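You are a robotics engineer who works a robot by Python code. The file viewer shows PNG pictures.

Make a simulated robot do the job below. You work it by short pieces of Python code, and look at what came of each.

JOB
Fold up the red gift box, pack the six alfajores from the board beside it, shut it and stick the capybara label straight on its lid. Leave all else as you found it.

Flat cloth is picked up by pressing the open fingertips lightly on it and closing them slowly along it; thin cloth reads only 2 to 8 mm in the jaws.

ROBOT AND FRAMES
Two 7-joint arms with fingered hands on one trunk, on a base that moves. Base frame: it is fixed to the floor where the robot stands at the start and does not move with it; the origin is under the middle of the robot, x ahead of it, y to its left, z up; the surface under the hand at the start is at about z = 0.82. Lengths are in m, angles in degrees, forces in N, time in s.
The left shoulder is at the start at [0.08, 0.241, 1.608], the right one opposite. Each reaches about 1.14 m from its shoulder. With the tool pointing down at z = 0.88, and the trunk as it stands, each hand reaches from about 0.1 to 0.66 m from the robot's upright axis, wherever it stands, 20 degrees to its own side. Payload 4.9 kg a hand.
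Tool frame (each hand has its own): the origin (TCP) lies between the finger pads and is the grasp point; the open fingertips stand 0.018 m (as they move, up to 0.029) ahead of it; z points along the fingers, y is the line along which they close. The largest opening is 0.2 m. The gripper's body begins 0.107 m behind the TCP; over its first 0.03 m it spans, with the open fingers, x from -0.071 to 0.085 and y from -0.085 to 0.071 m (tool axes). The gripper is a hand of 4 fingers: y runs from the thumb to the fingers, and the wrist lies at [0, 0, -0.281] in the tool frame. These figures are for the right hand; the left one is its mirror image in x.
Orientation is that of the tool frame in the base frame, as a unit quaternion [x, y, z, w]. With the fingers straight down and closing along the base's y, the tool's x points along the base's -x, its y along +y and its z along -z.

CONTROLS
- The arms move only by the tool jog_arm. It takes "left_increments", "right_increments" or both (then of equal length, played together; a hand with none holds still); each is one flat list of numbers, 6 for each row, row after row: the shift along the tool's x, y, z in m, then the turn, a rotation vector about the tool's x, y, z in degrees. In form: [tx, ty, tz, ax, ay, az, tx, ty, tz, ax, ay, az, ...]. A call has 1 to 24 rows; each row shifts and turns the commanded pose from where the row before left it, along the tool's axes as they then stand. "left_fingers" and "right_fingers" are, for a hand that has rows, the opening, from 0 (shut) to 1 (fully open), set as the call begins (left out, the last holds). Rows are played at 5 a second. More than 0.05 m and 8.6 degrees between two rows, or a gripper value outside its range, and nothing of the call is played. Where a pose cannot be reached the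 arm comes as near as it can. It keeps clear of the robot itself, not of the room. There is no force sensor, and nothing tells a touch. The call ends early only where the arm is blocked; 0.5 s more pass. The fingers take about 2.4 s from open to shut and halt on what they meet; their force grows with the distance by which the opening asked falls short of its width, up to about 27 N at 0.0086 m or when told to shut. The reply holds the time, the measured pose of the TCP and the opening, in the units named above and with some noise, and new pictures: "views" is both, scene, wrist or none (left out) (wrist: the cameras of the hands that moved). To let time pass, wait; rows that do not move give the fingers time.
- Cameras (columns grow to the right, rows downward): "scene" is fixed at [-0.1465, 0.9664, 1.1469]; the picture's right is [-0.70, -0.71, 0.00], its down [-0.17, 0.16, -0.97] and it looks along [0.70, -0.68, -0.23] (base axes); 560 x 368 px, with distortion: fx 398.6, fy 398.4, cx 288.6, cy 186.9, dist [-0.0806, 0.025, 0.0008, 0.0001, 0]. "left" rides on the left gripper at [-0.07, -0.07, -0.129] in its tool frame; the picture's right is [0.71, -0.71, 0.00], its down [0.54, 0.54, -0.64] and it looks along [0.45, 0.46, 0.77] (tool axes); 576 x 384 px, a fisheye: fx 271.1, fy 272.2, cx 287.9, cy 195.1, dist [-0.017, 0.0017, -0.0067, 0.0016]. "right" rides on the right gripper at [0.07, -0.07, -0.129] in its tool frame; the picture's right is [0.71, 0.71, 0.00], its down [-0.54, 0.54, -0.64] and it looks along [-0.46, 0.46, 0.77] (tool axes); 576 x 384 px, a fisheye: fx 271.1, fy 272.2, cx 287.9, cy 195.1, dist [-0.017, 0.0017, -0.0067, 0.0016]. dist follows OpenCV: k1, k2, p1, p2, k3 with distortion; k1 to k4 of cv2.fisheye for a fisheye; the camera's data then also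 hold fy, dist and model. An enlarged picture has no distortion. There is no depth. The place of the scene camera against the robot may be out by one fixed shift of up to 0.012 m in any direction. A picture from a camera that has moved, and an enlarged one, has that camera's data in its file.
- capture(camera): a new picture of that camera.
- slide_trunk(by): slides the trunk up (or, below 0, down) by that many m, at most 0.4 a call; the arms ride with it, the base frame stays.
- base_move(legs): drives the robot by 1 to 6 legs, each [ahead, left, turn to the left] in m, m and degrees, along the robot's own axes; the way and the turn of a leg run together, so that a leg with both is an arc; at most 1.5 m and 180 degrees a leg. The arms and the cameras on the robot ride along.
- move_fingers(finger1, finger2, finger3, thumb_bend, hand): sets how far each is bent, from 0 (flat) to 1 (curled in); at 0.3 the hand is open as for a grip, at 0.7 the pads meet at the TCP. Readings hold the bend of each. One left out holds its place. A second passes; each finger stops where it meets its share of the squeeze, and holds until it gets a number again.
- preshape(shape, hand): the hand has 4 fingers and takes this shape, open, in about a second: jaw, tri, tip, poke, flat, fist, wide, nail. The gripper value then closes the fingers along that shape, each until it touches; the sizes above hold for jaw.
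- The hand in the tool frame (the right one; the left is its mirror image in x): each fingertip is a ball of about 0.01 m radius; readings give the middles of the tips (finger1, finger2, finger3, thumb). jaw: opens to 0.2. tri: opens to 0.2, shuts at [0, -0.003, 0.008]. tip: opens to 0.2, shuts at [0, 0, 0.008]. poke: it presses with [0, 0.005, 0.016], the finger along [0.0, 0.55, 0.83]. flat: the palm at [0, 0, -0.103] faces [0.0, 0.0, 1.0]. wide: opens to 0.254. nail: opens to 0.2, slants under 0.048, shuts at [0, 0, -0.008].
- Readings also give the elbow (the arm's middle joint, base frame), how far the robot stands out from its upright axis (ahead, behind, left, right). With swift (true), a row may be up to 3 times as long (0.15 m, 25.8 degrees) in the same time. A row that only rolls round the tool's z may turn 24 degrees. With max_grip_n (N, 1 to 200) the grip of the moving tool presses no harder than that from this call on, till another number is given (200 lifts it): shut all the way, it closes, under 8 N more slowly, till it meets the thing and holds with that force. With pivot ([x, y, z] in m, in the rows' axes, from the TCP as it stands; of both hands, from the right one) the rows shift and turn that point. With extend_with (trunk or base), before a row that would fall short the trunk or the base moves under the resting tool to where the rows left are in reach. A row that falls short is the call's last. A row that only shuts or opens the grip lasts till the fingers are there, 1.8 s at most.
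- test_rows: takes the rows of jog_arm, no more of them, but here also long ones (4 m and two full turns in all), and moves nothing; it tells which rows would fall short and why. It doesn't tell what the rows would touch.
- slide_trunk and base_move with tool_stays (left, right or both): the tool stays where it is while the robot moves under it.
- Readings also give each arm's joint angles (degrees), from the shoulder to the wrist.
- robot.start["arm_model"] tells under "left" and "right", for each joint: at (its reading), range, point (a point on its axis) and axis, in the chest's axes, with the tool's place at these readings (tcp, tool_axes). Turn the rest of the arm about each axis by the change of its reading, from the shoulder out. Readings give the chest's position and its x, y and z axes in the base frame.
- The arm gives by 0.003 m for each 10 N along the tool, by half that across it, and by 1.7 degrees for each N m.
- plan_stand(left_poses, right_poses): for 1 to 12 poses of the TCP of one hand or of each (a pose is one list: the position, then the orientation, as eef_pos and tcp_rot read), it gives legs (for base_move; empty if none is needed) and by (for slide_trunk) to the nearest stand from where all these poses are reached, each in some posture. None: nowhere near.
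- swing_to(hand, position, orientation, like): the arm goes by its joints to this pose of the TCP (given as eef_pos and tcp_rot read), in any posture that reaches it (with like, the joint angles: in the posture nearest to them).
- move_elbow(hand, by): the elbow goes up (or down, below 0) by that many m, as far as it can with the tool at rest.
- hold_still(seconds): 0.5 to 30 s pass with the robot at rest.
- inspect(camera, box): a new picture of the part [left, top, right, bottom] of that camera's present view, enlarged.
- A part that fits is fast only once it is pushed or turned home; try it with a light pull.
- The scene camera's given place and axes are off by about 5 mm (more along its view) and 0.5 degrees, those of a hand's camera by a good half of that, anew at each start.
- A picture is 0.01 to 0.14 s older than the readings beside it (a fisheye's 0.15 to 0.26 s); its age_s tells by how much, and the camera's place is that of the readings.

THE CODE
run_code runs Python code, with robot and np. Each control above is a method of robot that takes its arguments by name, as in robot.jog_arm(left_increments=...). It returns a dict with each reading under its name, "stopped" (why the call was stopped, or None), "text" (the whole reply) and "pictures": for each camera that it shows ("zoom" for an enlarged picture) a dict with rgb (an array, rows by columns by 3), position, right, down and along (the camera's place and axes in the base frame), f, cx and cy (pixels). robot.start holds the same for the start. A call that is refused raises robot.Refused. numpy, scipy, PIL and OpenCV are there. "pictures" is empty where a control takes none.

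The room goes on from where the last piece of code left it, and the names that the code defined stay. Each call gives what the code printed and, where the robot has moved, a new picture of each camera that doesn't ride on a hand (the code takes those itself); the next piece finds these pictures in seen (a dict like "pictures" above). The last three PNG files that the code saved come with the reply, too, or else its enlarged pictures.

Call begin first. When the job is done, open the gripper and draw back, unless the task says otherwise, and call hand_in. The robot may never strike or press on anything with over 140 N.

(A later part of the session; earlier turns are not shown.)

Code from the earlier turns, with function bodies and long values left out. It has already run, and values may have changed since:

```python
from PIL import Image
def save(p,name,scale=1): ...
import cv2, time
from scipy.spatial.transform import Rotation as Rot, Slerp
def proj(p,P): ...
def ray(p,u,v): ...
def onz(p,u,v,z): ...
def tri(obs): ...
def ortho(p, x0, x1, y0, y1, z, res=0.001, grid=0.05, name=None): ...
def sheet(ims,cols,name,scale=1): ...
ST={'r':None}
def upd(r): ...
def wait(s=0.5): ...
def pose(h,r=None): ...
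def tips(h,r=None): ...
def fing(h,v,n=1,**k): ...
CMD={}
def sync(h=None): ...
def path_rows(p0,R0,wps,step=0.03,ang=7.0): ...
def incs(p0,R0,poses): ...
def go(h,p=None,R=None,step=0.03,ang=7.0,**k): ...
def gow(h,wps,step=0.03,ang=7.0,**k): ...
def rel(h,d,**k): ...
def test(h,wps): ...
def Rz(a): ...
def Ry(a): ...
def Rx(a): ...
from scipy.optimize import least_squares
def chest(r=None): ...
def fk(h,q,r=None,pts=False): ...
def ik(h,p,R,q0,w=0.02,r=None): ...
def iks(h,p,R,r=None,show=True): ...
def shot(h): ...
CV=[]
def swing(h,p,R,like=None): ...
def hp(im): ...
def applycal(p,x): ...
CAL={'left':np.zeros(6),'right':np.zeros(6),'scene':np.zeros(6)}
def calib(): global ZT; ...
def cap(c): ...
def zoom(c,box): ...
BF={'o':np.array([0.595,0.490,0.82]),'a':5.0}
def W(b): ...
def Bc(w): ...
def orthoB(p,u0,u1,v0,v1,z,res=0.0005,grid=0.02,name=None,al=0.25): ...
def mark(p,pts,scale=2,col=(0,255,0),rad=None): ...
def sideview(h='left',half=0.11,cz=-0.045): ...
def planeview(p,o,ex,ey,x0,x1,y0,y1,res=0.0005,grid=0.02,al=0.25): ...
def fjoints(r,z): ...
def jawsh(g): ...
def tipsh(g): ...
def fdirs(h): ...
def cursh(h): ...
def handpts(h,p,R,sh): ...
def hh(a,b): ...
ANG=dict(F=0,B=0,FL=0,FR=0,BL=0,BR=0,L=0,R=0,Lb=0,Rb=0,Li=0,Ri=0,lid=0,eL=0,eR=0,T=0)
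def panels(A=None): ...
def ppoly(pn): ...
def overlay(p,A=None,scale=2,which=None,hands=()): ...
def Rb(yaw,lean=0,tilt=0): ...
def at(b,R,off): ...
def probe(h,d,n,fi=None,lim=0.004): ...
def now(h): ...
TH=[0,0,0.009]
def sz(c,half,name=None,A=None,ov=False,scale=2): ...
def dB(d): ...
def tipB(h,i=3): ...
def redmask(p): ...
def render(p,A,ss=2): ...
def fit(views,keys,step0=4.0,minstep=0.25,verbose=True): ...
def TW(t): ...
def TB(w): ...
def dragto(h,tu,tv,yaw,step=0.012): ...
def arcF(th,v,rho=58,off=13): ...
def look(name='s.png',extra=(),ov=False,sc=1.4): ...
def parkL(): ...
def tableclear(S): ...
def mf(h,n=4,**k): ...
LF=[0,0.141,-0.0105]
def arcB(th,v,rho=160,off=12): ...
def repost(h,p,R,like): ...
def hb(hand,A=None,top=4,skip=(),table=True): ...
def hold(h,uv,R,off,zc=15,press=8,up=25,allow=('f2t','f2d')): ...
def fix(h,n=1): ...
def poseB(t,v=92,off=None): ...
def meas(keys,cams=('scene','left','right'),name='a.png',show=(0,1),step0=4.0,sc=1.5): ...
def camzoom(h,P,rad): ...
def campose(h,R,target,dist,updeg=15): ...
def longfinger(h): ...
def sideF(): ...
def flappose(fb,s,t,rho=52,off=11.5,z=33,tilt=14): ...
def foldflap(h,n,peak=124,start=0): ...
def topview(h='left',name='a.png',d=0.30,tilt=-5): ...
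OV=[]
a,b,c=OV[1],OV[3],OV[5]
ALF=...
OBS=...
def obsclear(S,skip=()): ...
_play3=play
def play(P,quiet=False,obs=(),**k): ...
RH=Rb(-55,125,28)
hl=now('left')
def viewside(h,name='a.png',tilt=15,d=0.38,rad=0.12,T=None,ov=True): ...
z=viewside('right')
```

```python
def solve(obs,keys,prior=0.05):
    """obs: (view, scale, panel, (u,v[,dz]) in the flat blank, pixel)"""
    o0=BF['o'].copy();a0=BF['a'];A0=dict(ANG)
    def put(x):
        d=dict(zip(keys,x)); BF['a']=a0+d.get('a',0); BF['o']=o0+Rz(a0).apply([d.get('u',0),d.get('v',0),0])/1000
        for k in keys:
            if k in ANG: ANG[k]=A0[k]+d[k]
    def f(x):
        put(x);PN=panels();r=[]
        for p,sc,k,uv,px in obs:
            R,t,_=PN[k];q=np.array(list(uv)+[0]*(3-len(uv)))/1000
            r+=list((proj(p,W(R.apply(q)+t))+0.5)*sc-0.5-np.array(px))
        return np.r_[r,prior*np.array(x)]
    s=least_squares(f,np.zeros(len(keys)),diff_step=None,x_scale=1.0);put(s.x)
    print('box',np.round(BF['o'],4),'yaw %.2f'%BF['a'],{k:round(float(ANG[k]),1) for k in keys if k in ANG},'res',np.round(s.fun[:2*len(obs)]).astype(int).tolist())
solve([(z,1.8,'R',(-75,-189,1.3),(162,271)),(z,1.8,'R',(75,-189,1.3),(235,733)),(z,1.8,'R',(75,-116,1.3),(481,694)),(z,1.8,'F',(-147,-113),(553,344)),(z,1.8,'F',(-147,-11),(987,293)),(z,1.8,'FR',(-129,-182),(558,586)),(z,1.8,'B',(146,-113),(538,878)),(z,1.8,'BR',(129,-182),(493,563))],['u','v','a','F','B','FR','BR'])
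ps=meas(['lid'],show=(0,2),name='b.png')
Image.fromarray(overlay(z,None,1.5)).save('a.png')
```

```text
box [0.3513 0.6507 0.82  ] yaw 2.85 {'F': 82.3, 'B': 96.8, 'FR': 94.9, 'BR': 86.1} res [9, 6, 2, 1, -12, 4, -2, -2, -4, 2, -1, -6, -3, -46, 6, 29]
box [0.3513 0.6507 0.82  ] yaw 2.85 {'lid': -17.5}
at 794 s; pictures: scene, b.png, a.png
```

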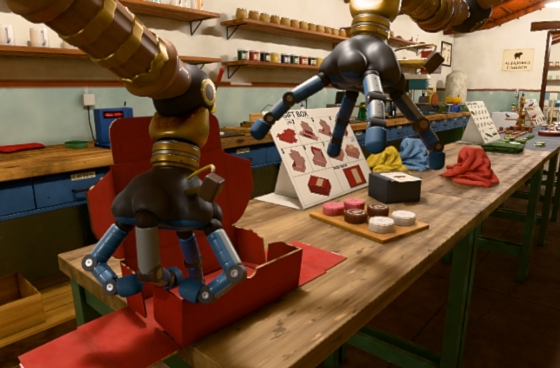

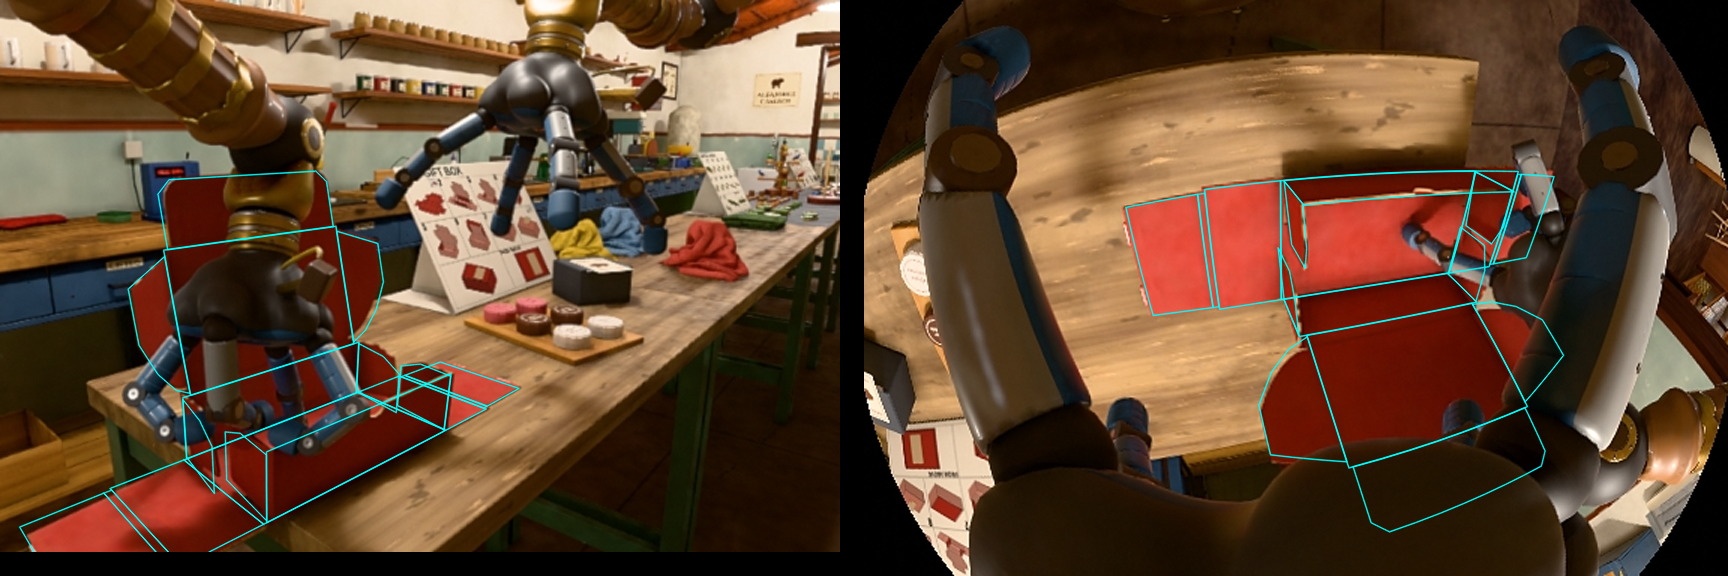

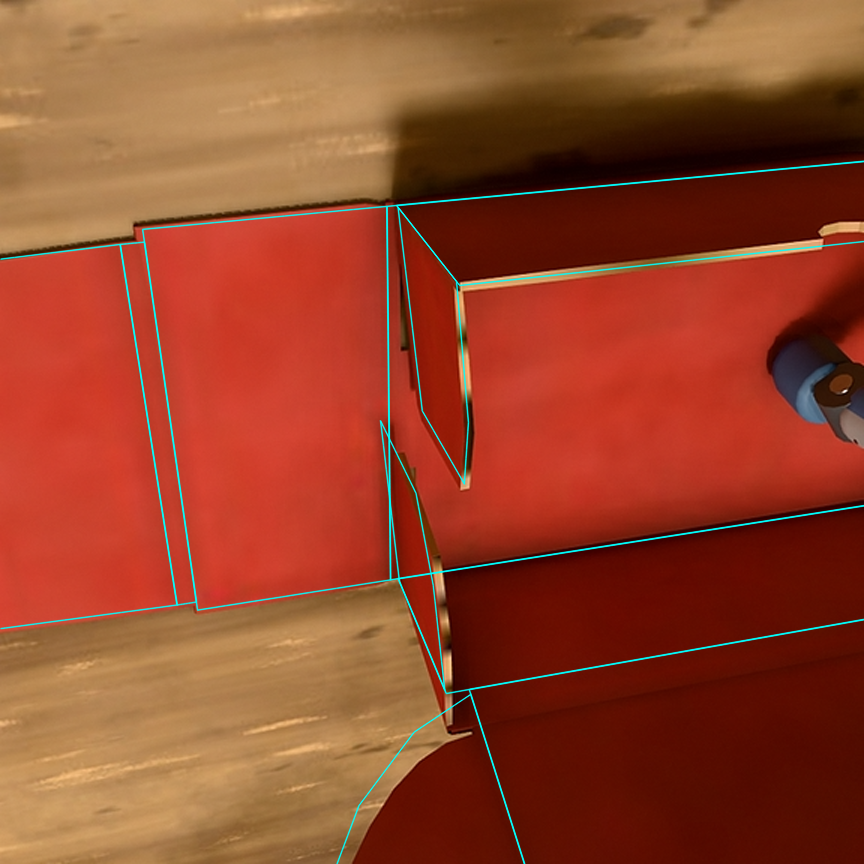

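```python
solve([(z,1.8,'R',(-75,-189,1.3),(162,271)),(z,1.8,'R',(75,-189,1.3),(235,733)),(z,1.8,'R',(75,-116,1.3),(481,694)),(z,1.8,'F',(-147,-113),(553,344)),(z,1.8,'F',(-147,-11),(987,293)),(z,1.8,'FR',(-129,-182),(558,586)),(z,1.8,'B',(146,-113),(538,878)),(z,1.8,'BR',(129,-182),(524,672)),(z,1.8,'BR',(78,-182),(493,563))],['u','v','a','F','B','FR','BR'])
ps=meas(['lid'],show=(0,2),name='b.png')
Image.fromarray(overlay(z,None,1.5)).save('a.png')
```

```text
box [0.3502 0.6512 0.82  ] yaw 3.21 {'F': 82.9, 'B': 80.1, 'FR': 94.6, 'BR': 88.7} res [10, 6, 6, 1, -9, 2, -2, -1, -4, 1, -1, -7, -1, 0, 6, 10, -8, -18]
box [0.3502 0.6512 0.82  ] yaw 3.21 {'lid': 9.2}
at 795 s; pictures: scene, b.png, a.png
```

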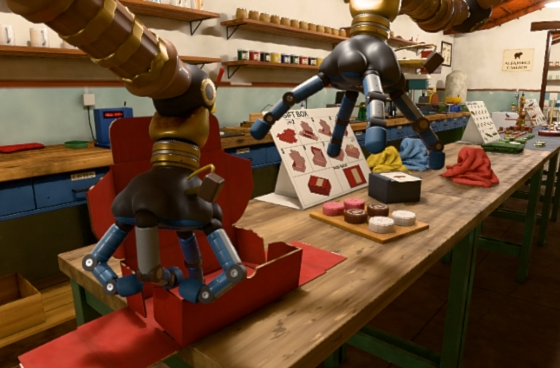

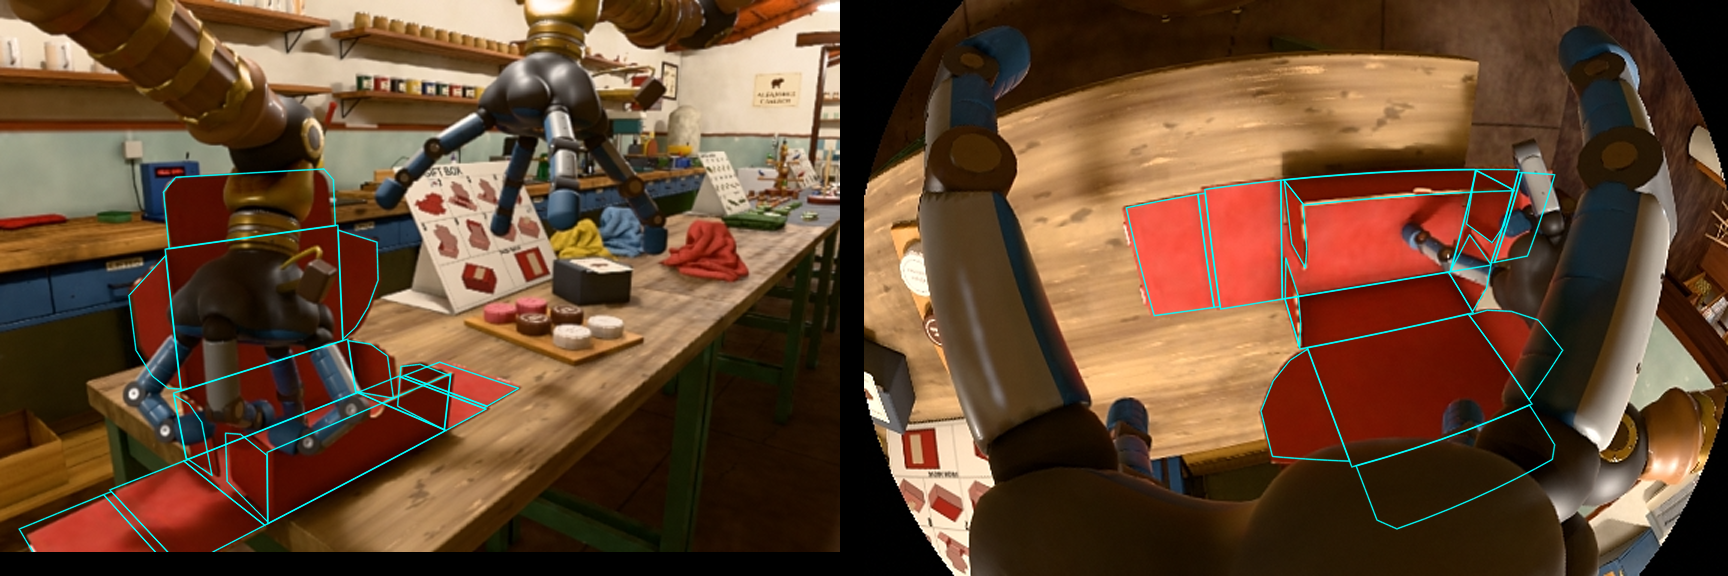

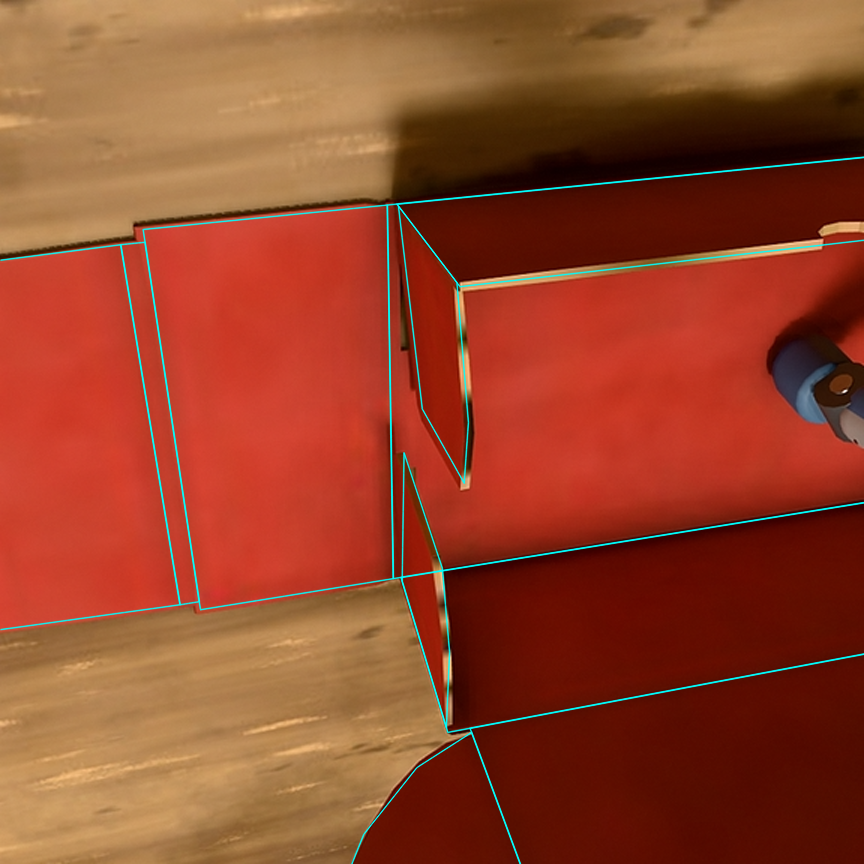

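```python
REF=[applycal(p,CAL[p['cam']]) for p in CV]
RX=(0.17,0.55,0.24,0.76)
def refmos():
    A=np.array([ortho(p,*RX,0.8192,res=0.0007,grid=0) for p in REF]).astype(float)
    q=A[...,1]/(A[...,0]+1); A[(A.sum(-1)<60)|(q<0.55)|(A[...,2]>0.75*A[...,1])]=np.nan
    return np.nan_to_num(np.nanmedian(A,0)).astype(np.uint8)
MOS=refmos(); HM=hp(MOS)
def tablecheck(p):
    o=ortho(p,*RX,0.8192,res=0.0007,grid=0);H=hp(o);out=[]
    for r in range(55,H.shape[0]-55,40):
        for c in range(55,H.shape[1]-55,40):
            T=HM[r-30:r+31,c-30:c+31]
            if MOS[r-30:r+31,c-30:c+31].sum(2).min()<30: continue
            m=cv2.matchTemplate(H[r-50:r+51,c-50:c+51],T,cv2.TM_CCOEFF_NORMED);b,a=np.unravel_index(m.argmax(),m.shape)
            if m.max()>0.7: out.append((RX[1]-r*.0007,RX[3]-c*.0007,-(b-20)*.7,-(a-20)*.7))
    out=np.array(out); print(len(out), np.round(np.median(out,0),3) if len(out) else '', np.round(out[:,2:].std(0),1) if len(out) else ''); return out
o=tablecheck(cap('right')); o=tablecheck(z); o=tablecheck(sz([-100,-200,0],150))
im=orthoB(z,-0.10,0.10,-0.24,-0.09,0.0018,res=0.0002,grid=0.01,name='a.png')
```

```text
35 [0.26  0.358 0.7   1.4  ] [0.8 2.2]
0  
31 [0.26 0.33 0.7  0.  ] [0.7 2.6]
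at 795 s; pictures: a.png
```

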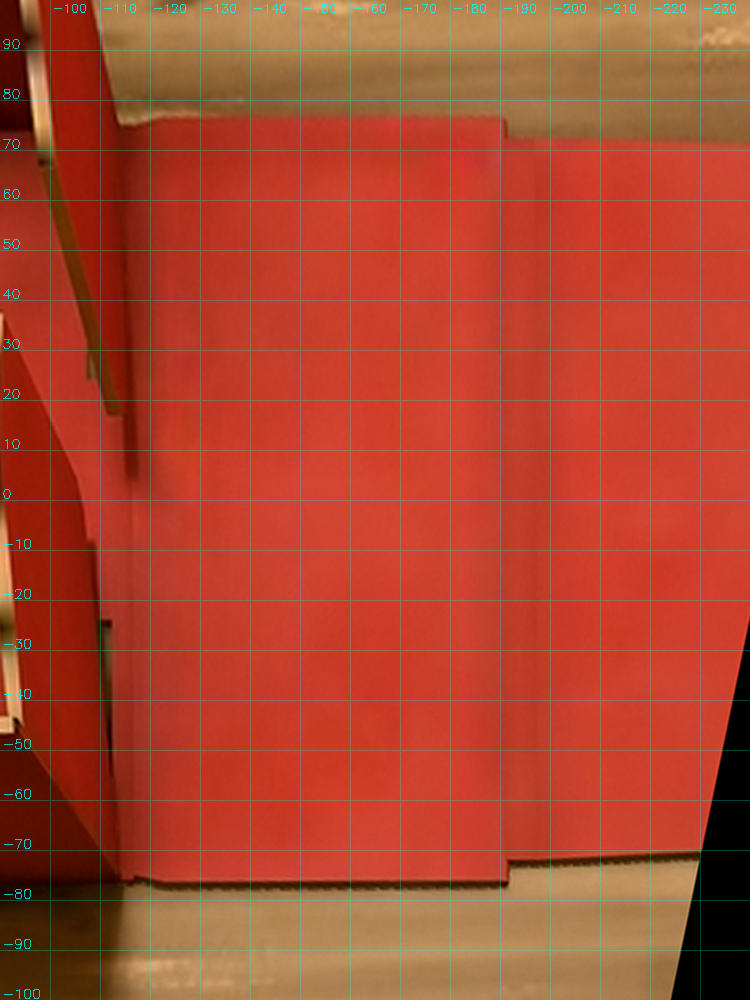

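```python
ANG.update(F=83,B=82,lid=4,FR=94,BR=88)
rel('left',[0,0,0.018],quiet=True,allow='all',step=0.005); sync('left')
go('left',CMD['left'][0]+dB([-10,20,110]),quiet=True)
RT=Rb(-90,90,12)
gow('left',[(at([-30,185,130],RT,LF),RT),(at([-20,180,25],RT,LF),RT)],quiet=True); fix('left')
go('right',W([-0.03,-0.28,0.2]),Rb(90,90,10),quiet=True)
robot.preshape(shape='poke',hand='right'); wait(2.5)
RS=Rb(90,90,38)
go('right',at([-5,-292,40],RS,TH),RS); fix('right'); print(obsclear(now('right')[0]),ST['r']['right_joint angles'])
go('right',at([-5,-292,13],RS,TH),RS,touch=True,step=0.01); print(tipB('right'),obsclear(now('right')[0]))
ps=meas(['u','v','a'],show=(0,2))
```

```text
left fixed [-0.2 -0.7 -1.9] deg 0.7
right at [0.3613 0.3518 0.8657] err mm [-0.5 -2.1 -1.4] deg 0.2
right fixed [ 0.7  0.8 -0.5] deg 0.5
(47, 'B') [62.7, 63.9, -129.7, 96.4, 93.9, -32.7, -63.7]
right at [0.3616 0.3541 0.8402] err mm [-0.2  0.2  0.1] deg 0.4
[  -5.2 -292.4   13.9] (22, 'B')
box [0.347  0.6503 0.82  ] yaw 3.21 {}
at 811 s; pictures: scene, a.png
```

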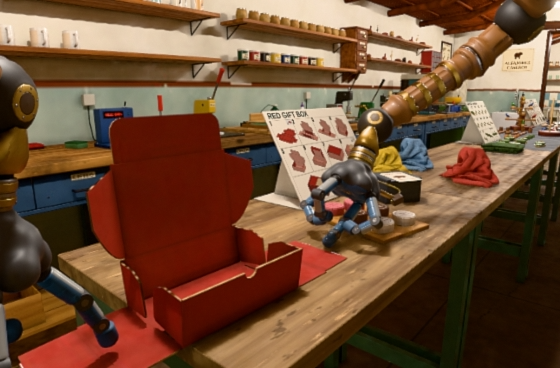

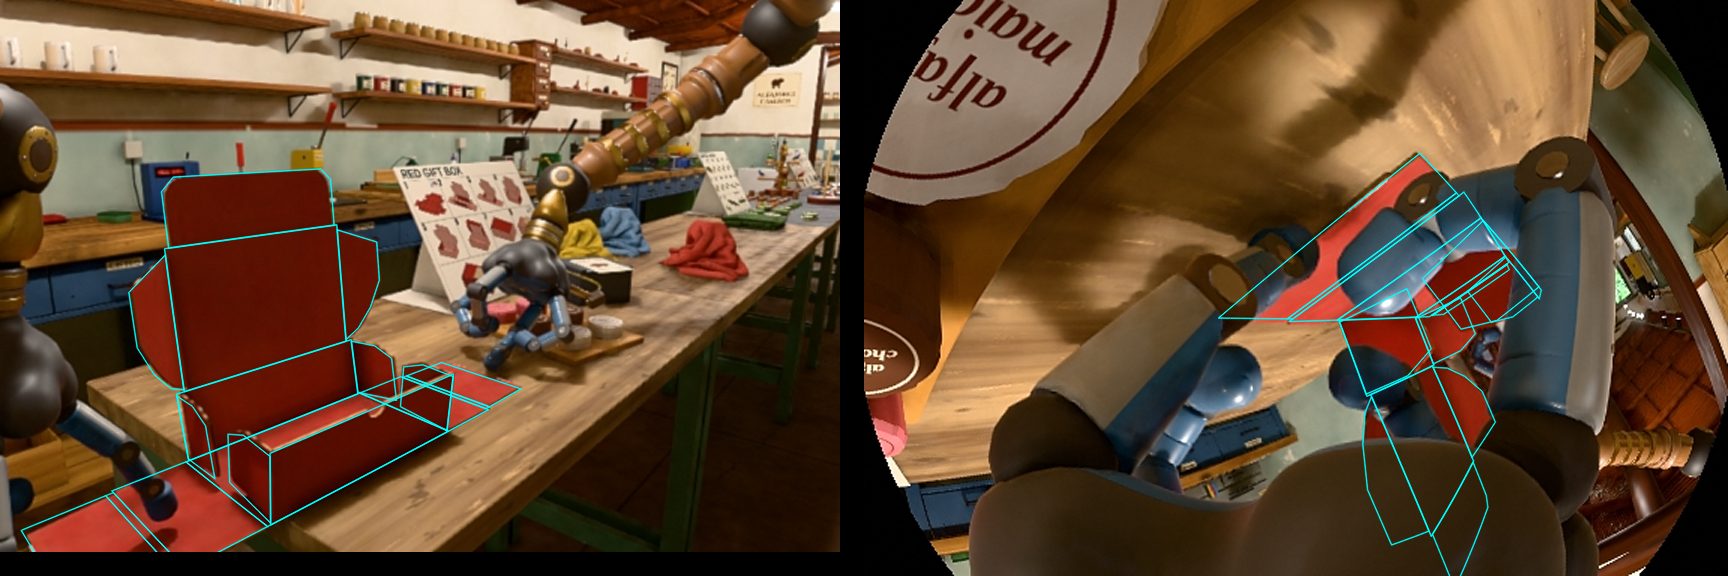

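```python
ims=[]
for zt in (8,0,-6,-12):
    go('left',at([-20,180,zt],RT,LF),RT,allow='all',step=0.005,quiet=True); wait(.5); print(tipB('left',1)); ims.append(cap('scene')['rgb'][100:,:450])
sheet(ims,2,'a.png',1.5)
```

```text
[-20.9 180.5   6.5]
[-21.1 177.6   0.1]
[-15.7 181.4  -7.4]
[-26.2 181.2 -13.7]
at 817 s; pictures: scene, a.png
```

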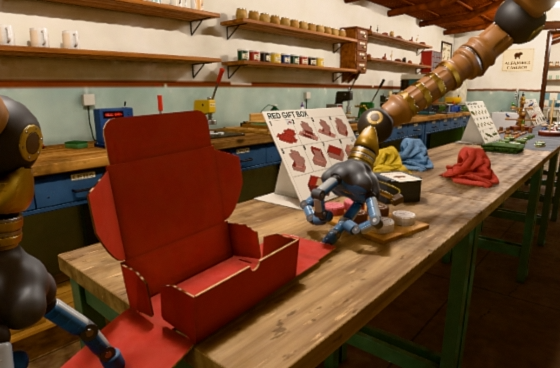

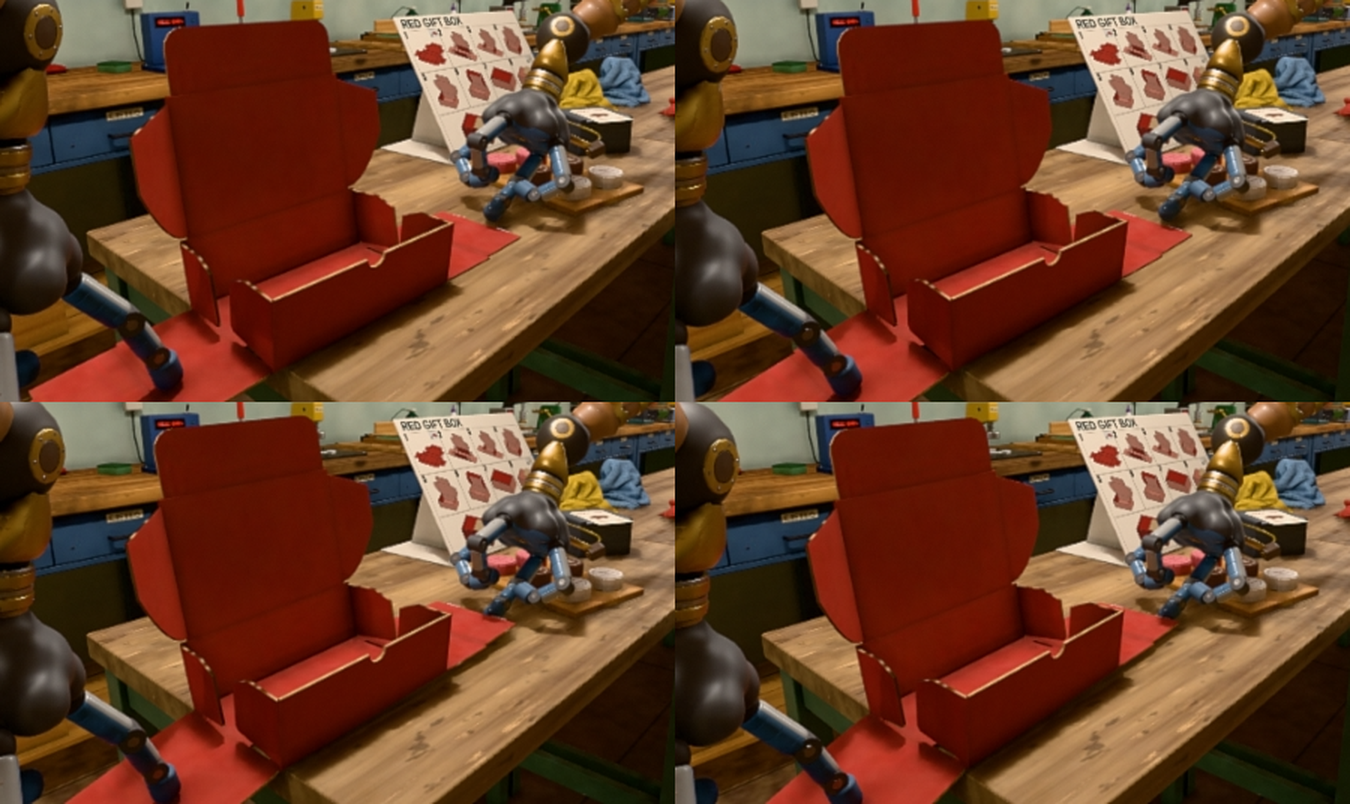

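```python
pr=cap('right'); z=sz([0,-260,20],90)
go('right',at([0,-275,12],RS,TH),RS,touch=True,step=0.006,allow='all',quiet=True); wait(.5); pr2=cap('right'); z2=sz([0,-260,20],90)
sheet([pr,z,pr2,z2],2,'a.png',1.4)
```

```text
at 819 s; pictures: scene, a.png
```

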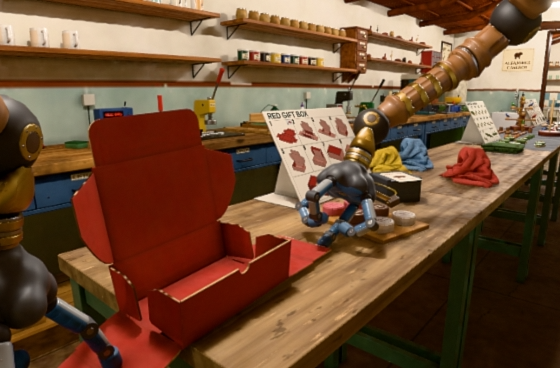

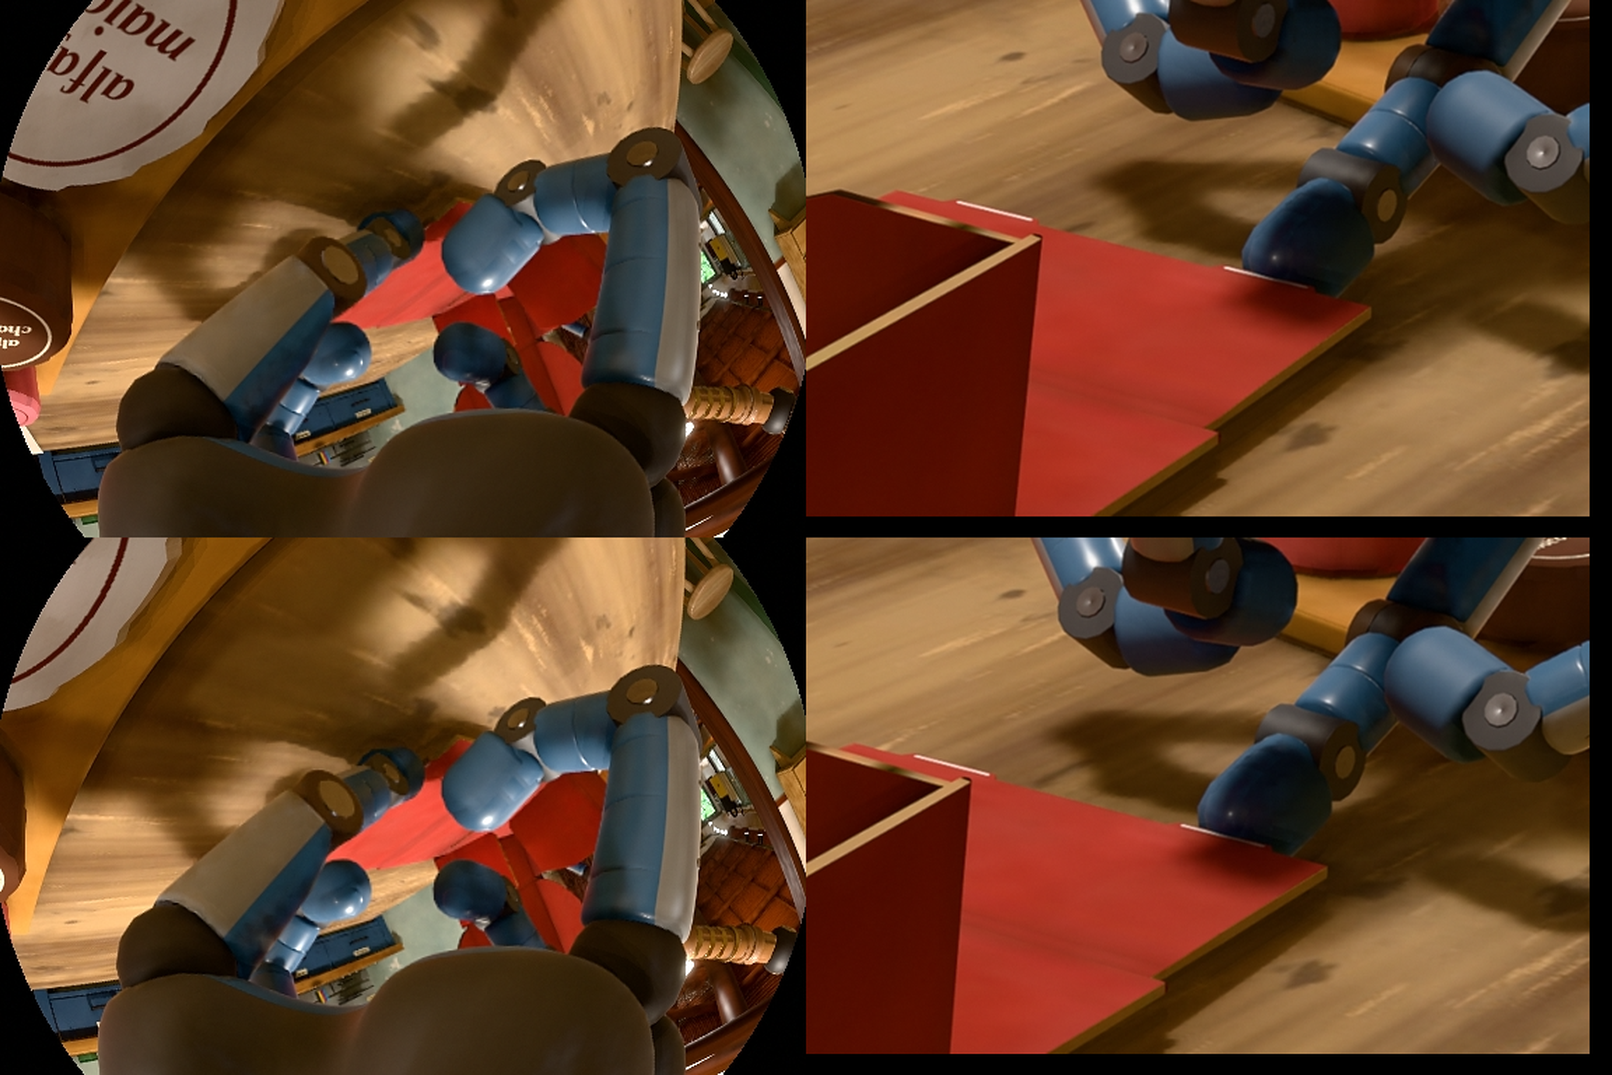

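```python
go('right',at([15,-280,12],RS,TH),RS,touch=True,step=0.006,allow='all',quiet=True); wait(.5)
z=sz([10,-250,20],110); zr=camzoom('right',W([0.02,-0.25,0.01]),0.09)
sheet([z,zr],2,'a.png',1.6); save(cap('scene'),'b.png',2)
```

```text
at 820 s; pictures: scene, a.png, b.png
```

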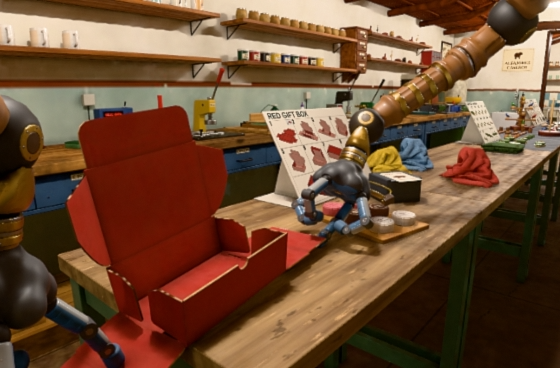

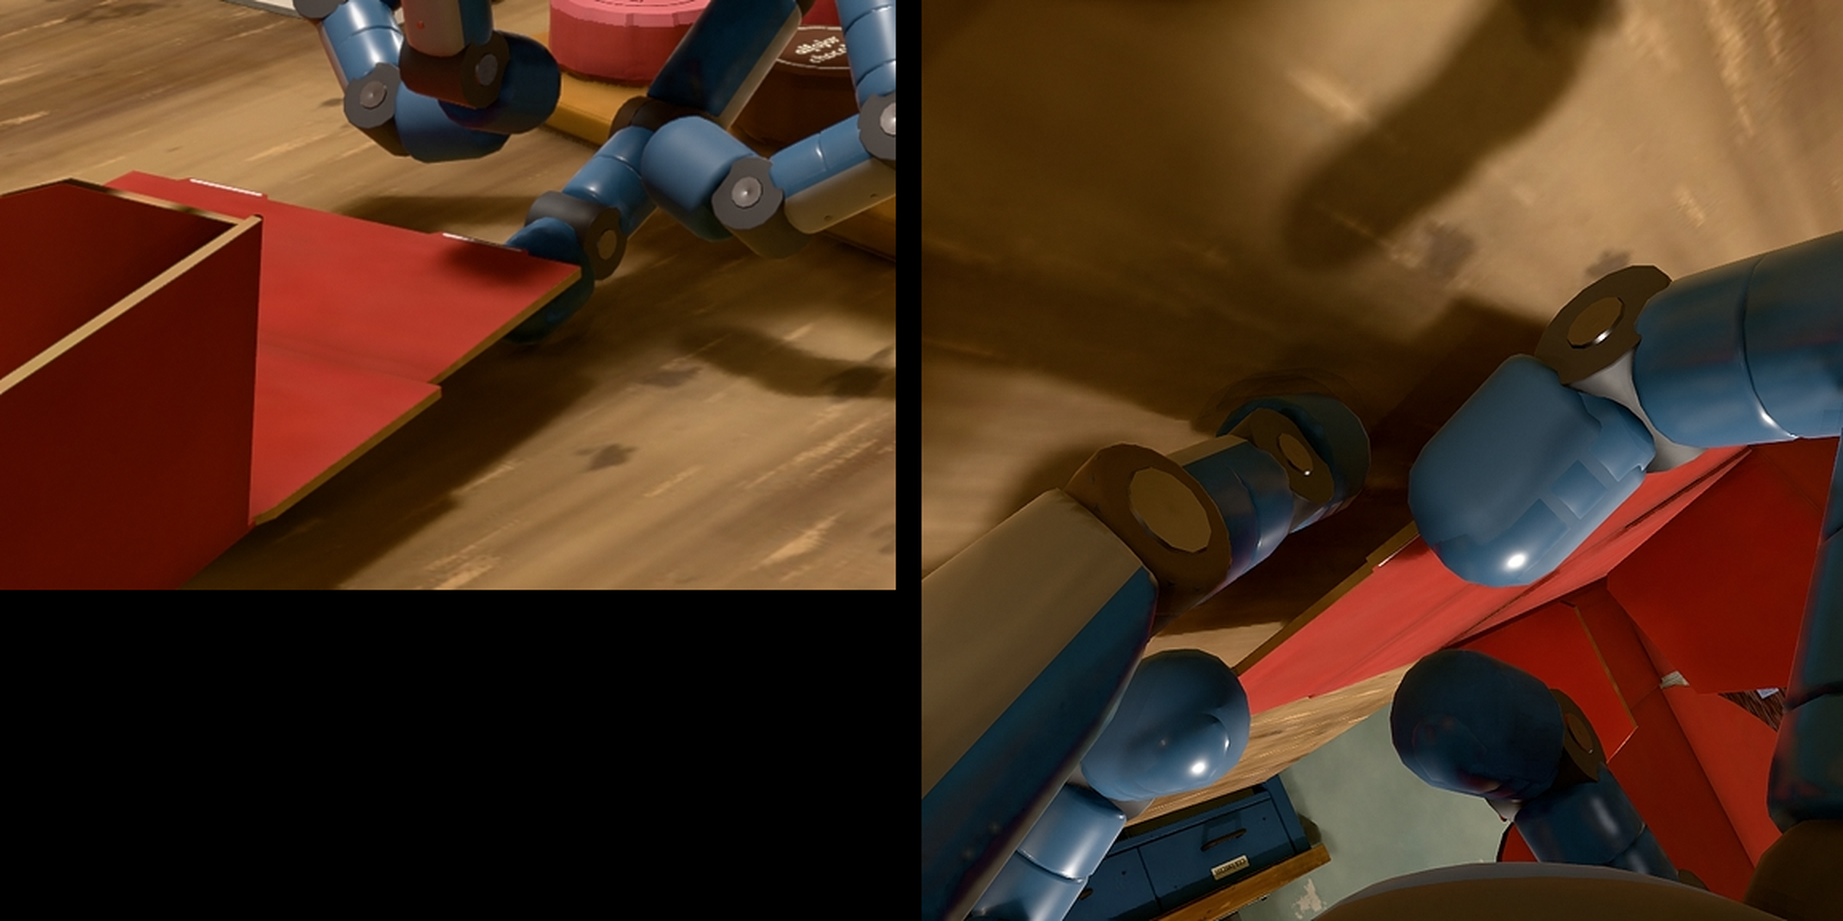

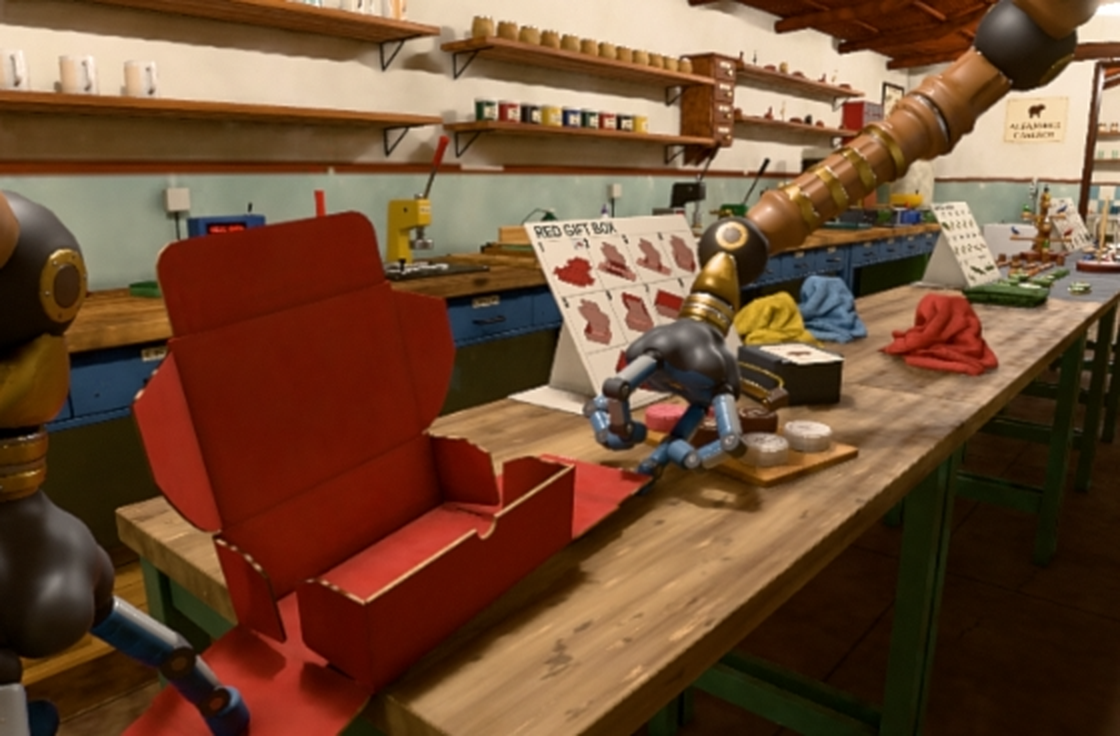

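```python
ps=cap('scene')
pts=[(z,1.6,'Ri',(-69,-266,1.3),(580,266)),(z,1.6,'Ri',(69,-266,1.3),(133,172)),(z,1.6,'R',(-76,-191,1.3),(440,387)),(z,1.6,'F',(-147,-113),(258,217)),
 (ps,2,'F',(-147,113),(367,601)),(ps,2,'B',(146,-113),(428,432)),(ps,2,'B',(146,113),(216,537)),(ps,2,'F',(-75,113),(372,692)),(zr,1.6,'Ri',(69,-266,0),(1232-922,672))]
def f(x):
    Rr=Rot.from_euler('xyz',x[3:6],degrees=True);PN=panels({'R':x[6],'F':x[7],'B':x[8]});r=[]
    for p,sc,k,uv,px in pts[:-1]:
        R,t,_=PN[k];q=np.array(list(uv)+[0]*(3-len(uv)))/1000
        r+=list((proj(p,W(Rr.apply(R.apply(q)+t)+x[:3]/1000))+0.5)*sc-0.5-np.array(px))
    e=Rr.apply([0,0.08,0])+x[:3]/1000
    return np.r_[r,e[2]*3000,x[4]*3,x[6]*.5,(x[7]-83),(x[8]-82)]
s=least_squares(f,np.array([0,10,8,-5,0,5,0,83,82.]));print(np.round(s.x,1),np.round(s.fun))
x=s.x;Rr=Rot.from_euler('xyz',x[3:6],degrees=True);R,t,_=panels({'R':x[6]})['Ri']
for u in(-69,0,69): print(np.round((Rr.apply(R.apply([u/1000,-0.266,0])+t))*1000+x[:3],1))
print(tipB('right'))
```

```text
[20.  -0.8  6.9 -5.2  0.9  7.8 -3.1 82.4 83.1] [-1.  3. -2. -1.  3. -3. -0.  1. -2. -1.  1.  1. -2. -1.  0. -2. -1.  3.
 -2. -1.  1.]
[ -12.1 -272.9   25.6]
[  56.2 -263.6   24.6]
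[ 124.6 -254.2   23.5]
[  15.2 -279.9   12.3]
at 820 s; pictures: none, as the robot has not moved
```

```python
RS=Rb(98,98,38)
gow('right',[(at([20,-290,12],RS,TH),RS),(at([58,-285,12],RS,TH),RS),(at([53,-247,11.5],RS,TH),RS)],touch=True,step=0.007,allow='all'); print(tipB('right'))
go('left',at([-20,180,25],RT,LF),RT,allow='all',step=0.005,quiet=True)
BF['o']=W([0.02,0,0]);BF['a']+=7.8
ps=meas(['u','v','a'],show=(0,2))
```

```text
right at [0.4143 0.4013 0.8394] err mm [-0.5  0.1  0.8] deg 0.6
[  53.  -246.9   12.7]
box [0.3734 0.6587 0.82  ] yaw 21.68 {}
at 827 s; pictures: scene, a.png
```

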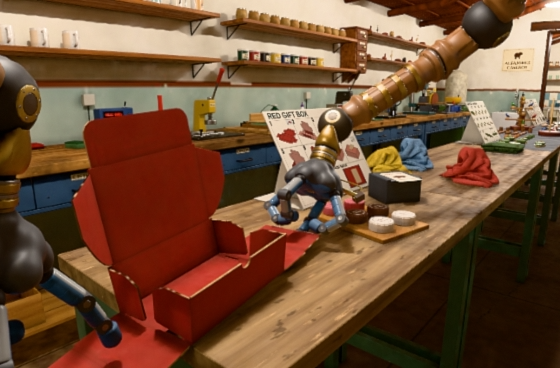

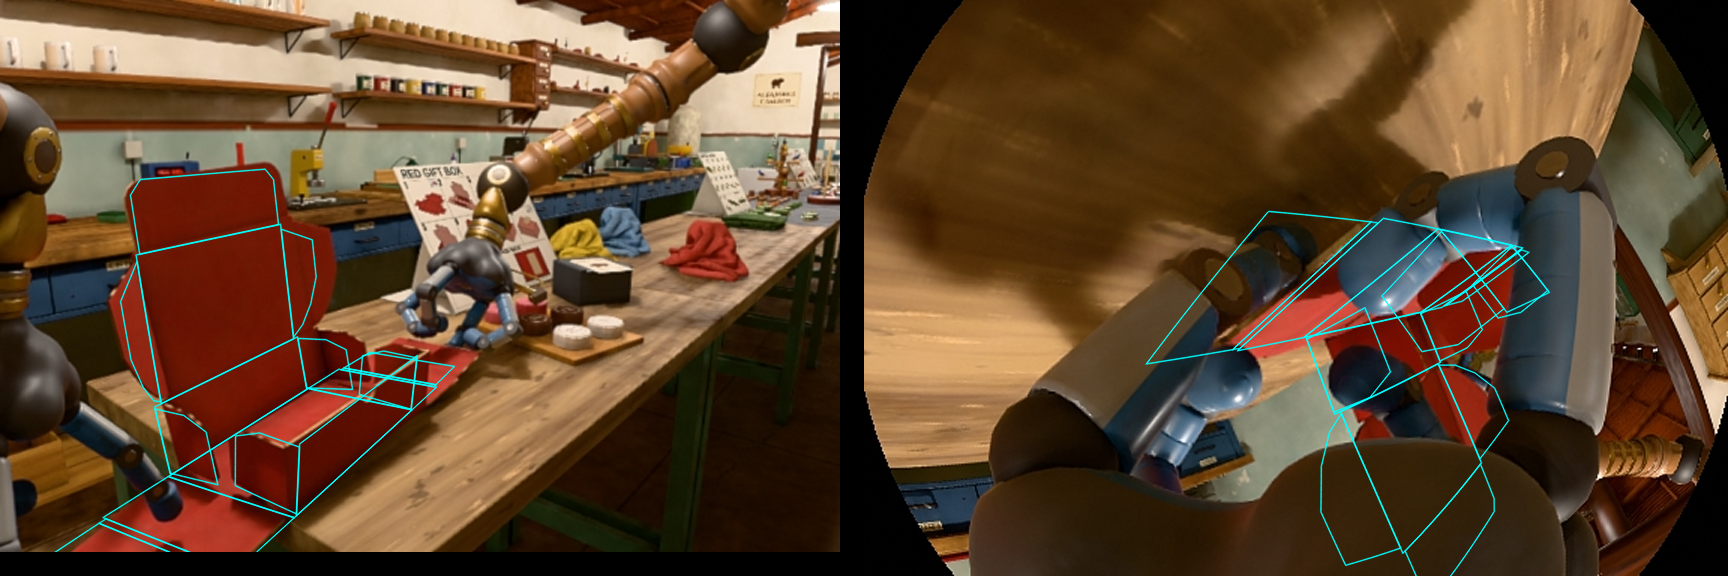

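```python
BF['o']=np.array([0.347,0.6503,0.82]);BF['a']=3.21; BF['o']=W([0.02,0,0]);BF['a']+=7.8
z=sz([0,0,60],260); save(z,'a.png',2.4)
```

```text
at 827 s; pictures: a.png
```

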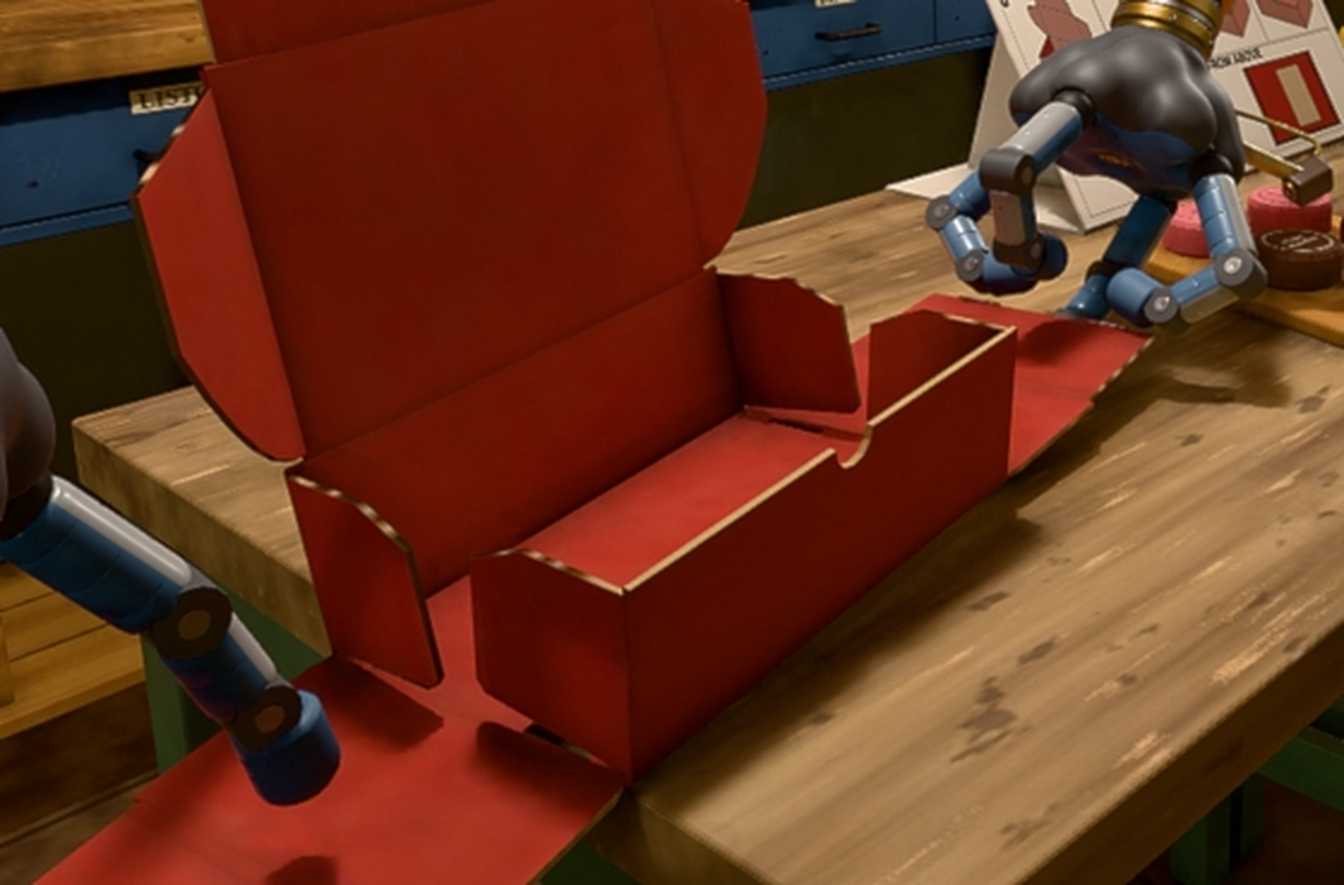

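```python
pts=[(z,2.4,'Ri',(-69,-266,1.3),(1153,333)),(z,2.4,'Ri',(69,-266,1.3),(935,293)),(z,2.4,'R',(-76,-191,1.3),(1094,403)),(z,2.4,'F',(-147,-113),(1014,328)),
 (z,2.4,'F',(-147,113),(625,591)),(z,2.4,'B',(146,-113),(716,268)),(z,2.4,'B',(146,113),(288,474)),(z,2.4,'F',(-75,113),(630,782)),(z,2.4,'B',(75,113),(335,654)),(z,2.4,'B',(75,-113),(744,407)),None]
s=least_squares(f,np.array([0,0,6,-4,0,0,0,83,82.]));print(np.round(s.x,1),np.round(s.fun)); x=s.x
BF['o']=W([x[0]/1000,x[1]/1000,0]);BF['a']+=x[5]; ANG.update(F=x[7],B=x[8]); print(BF,TB(BF['o']),tipB('right'))
RH=Rb(-60,120,28)
for b in([-5,40,140],[-5,40,40],[-5,40,10]): print(hb(handpts('left',at(b,RH,LF),RH,'long')),hh(handpts('left',at(b,RH,LF),RH,'long'),now('right')))
```

```text
[ 0.9 -2.5  4.4 -3.6  0.5  3.2  1.8 83.8 83.2] [ 1.  3. -2. -1.  2. -3.  1. -0. -1.  0.  0.  1. -1. -0.  1.  0. -1. -2.
 -1.  1. -2.  2.  1.  1.  1.]
{'o': array([0.3683, 0.6491, 0.82  ]), 'a': np.float64(14.164589191731569)} [-213.0431  178.3905    0.    ] [ -14.9 -246.2   12.8]
[(53, 'eL', 'f3m'), (64, 'T', 'palm'), (77, 'lid', 'f2d'), (91, 'F', 'f2t')] (230, 'f2d', 'f2m')
[(18, 'eL', 'f3p'), (27, 'floor', 'f2t'), (30, 'table', ''), (38, 'FL', 'f4d')] (234, 'f2d', 'f2m')
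[(-3, 'floor', 'f2t'), (0, 'table', ''), (8, 'FL', 'f4d'), (14, 'F', 'f1d')] (240, 'palm', 'f2m')
at 827 s; pictures: none, as the robot has not moved
```

```python
gow('left',[(CMD['left'][0]+np.array([0,0,0.11]),CMD['left'][1]),(at([-20,60,150],RH,LF),RH),(at([-5,40,120],RH,LF),RH)],quiet=True)
hold('left',(-3,35),RH,LF,zc=12,press=9,up=30)
def arcS(s,th,u,rho=130,off=11):
    t=np.radians(th); return [u,s*(116+rho*np.cos(t)+off*np.sin(t)),1.5+rho*np.sin(t)-off*np.cos(t)]
RS=Rb(90,90,38)
for t in(10,30,60,80,95): 
    hr=handpts('right',at(arcS(-1,t,-25),RS,TH),RS,'poke'); print(t,hb(hr,{'R':t-8,'Rb':9,'Ri':8},4),hh(hr,now('left')))
gow('right',[(at(arcS(-1,t,u),RS,TH),RS) for t,u in[(14,-15),(22,-17),(30,-20),(40,-22),(50,-25)]],step=0.01,allow='all')
ANG.update(R=42,Rb=8,Ri=8)
ps=meas(['u','v','a','R'],show=(0,1))
```

```text
left fixed [0.1 0.3 0.9] deg 0.4
Traceback (most recent call last):
  File "code52", line 26, in hold
    go(h,at([uv[0],uv[1],zc-press],R,off),R,step=0.004,touch=True,allow=allow); print(np.round(Bc(tips(h))*1000,1).tolist())
    ~~^^^^^^^^^^^^^^^^^^^^^^^^^^^^^^^^^^^^^^^^^^^^^^^^^^^^^^^^^^^^^^^^^^^^^^^^
  File "code7", line 44, in go
    return play({h:path_rows(p0,R0,[(p0 if p is None else p,R0 if R is None else R)],step,ang)},**k)
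  File "code73", line 23, in play
    return _play3(P,quiet,**k)
  File "code52", line 12, in play
    if c[0]<min(2,c0[0]-1): raise RuntimeError('%s would touch the box: %s'%(h,c))
                            ^^^^^^^^^^^^^^^^^^^^^^^^^^^^^^^^^^^^^^^^^^^^^^^^^^^^^^
RuntimeError: left would touch the box: (1, 'FL', 'f4d')
at 833 s; pictures: scene
```

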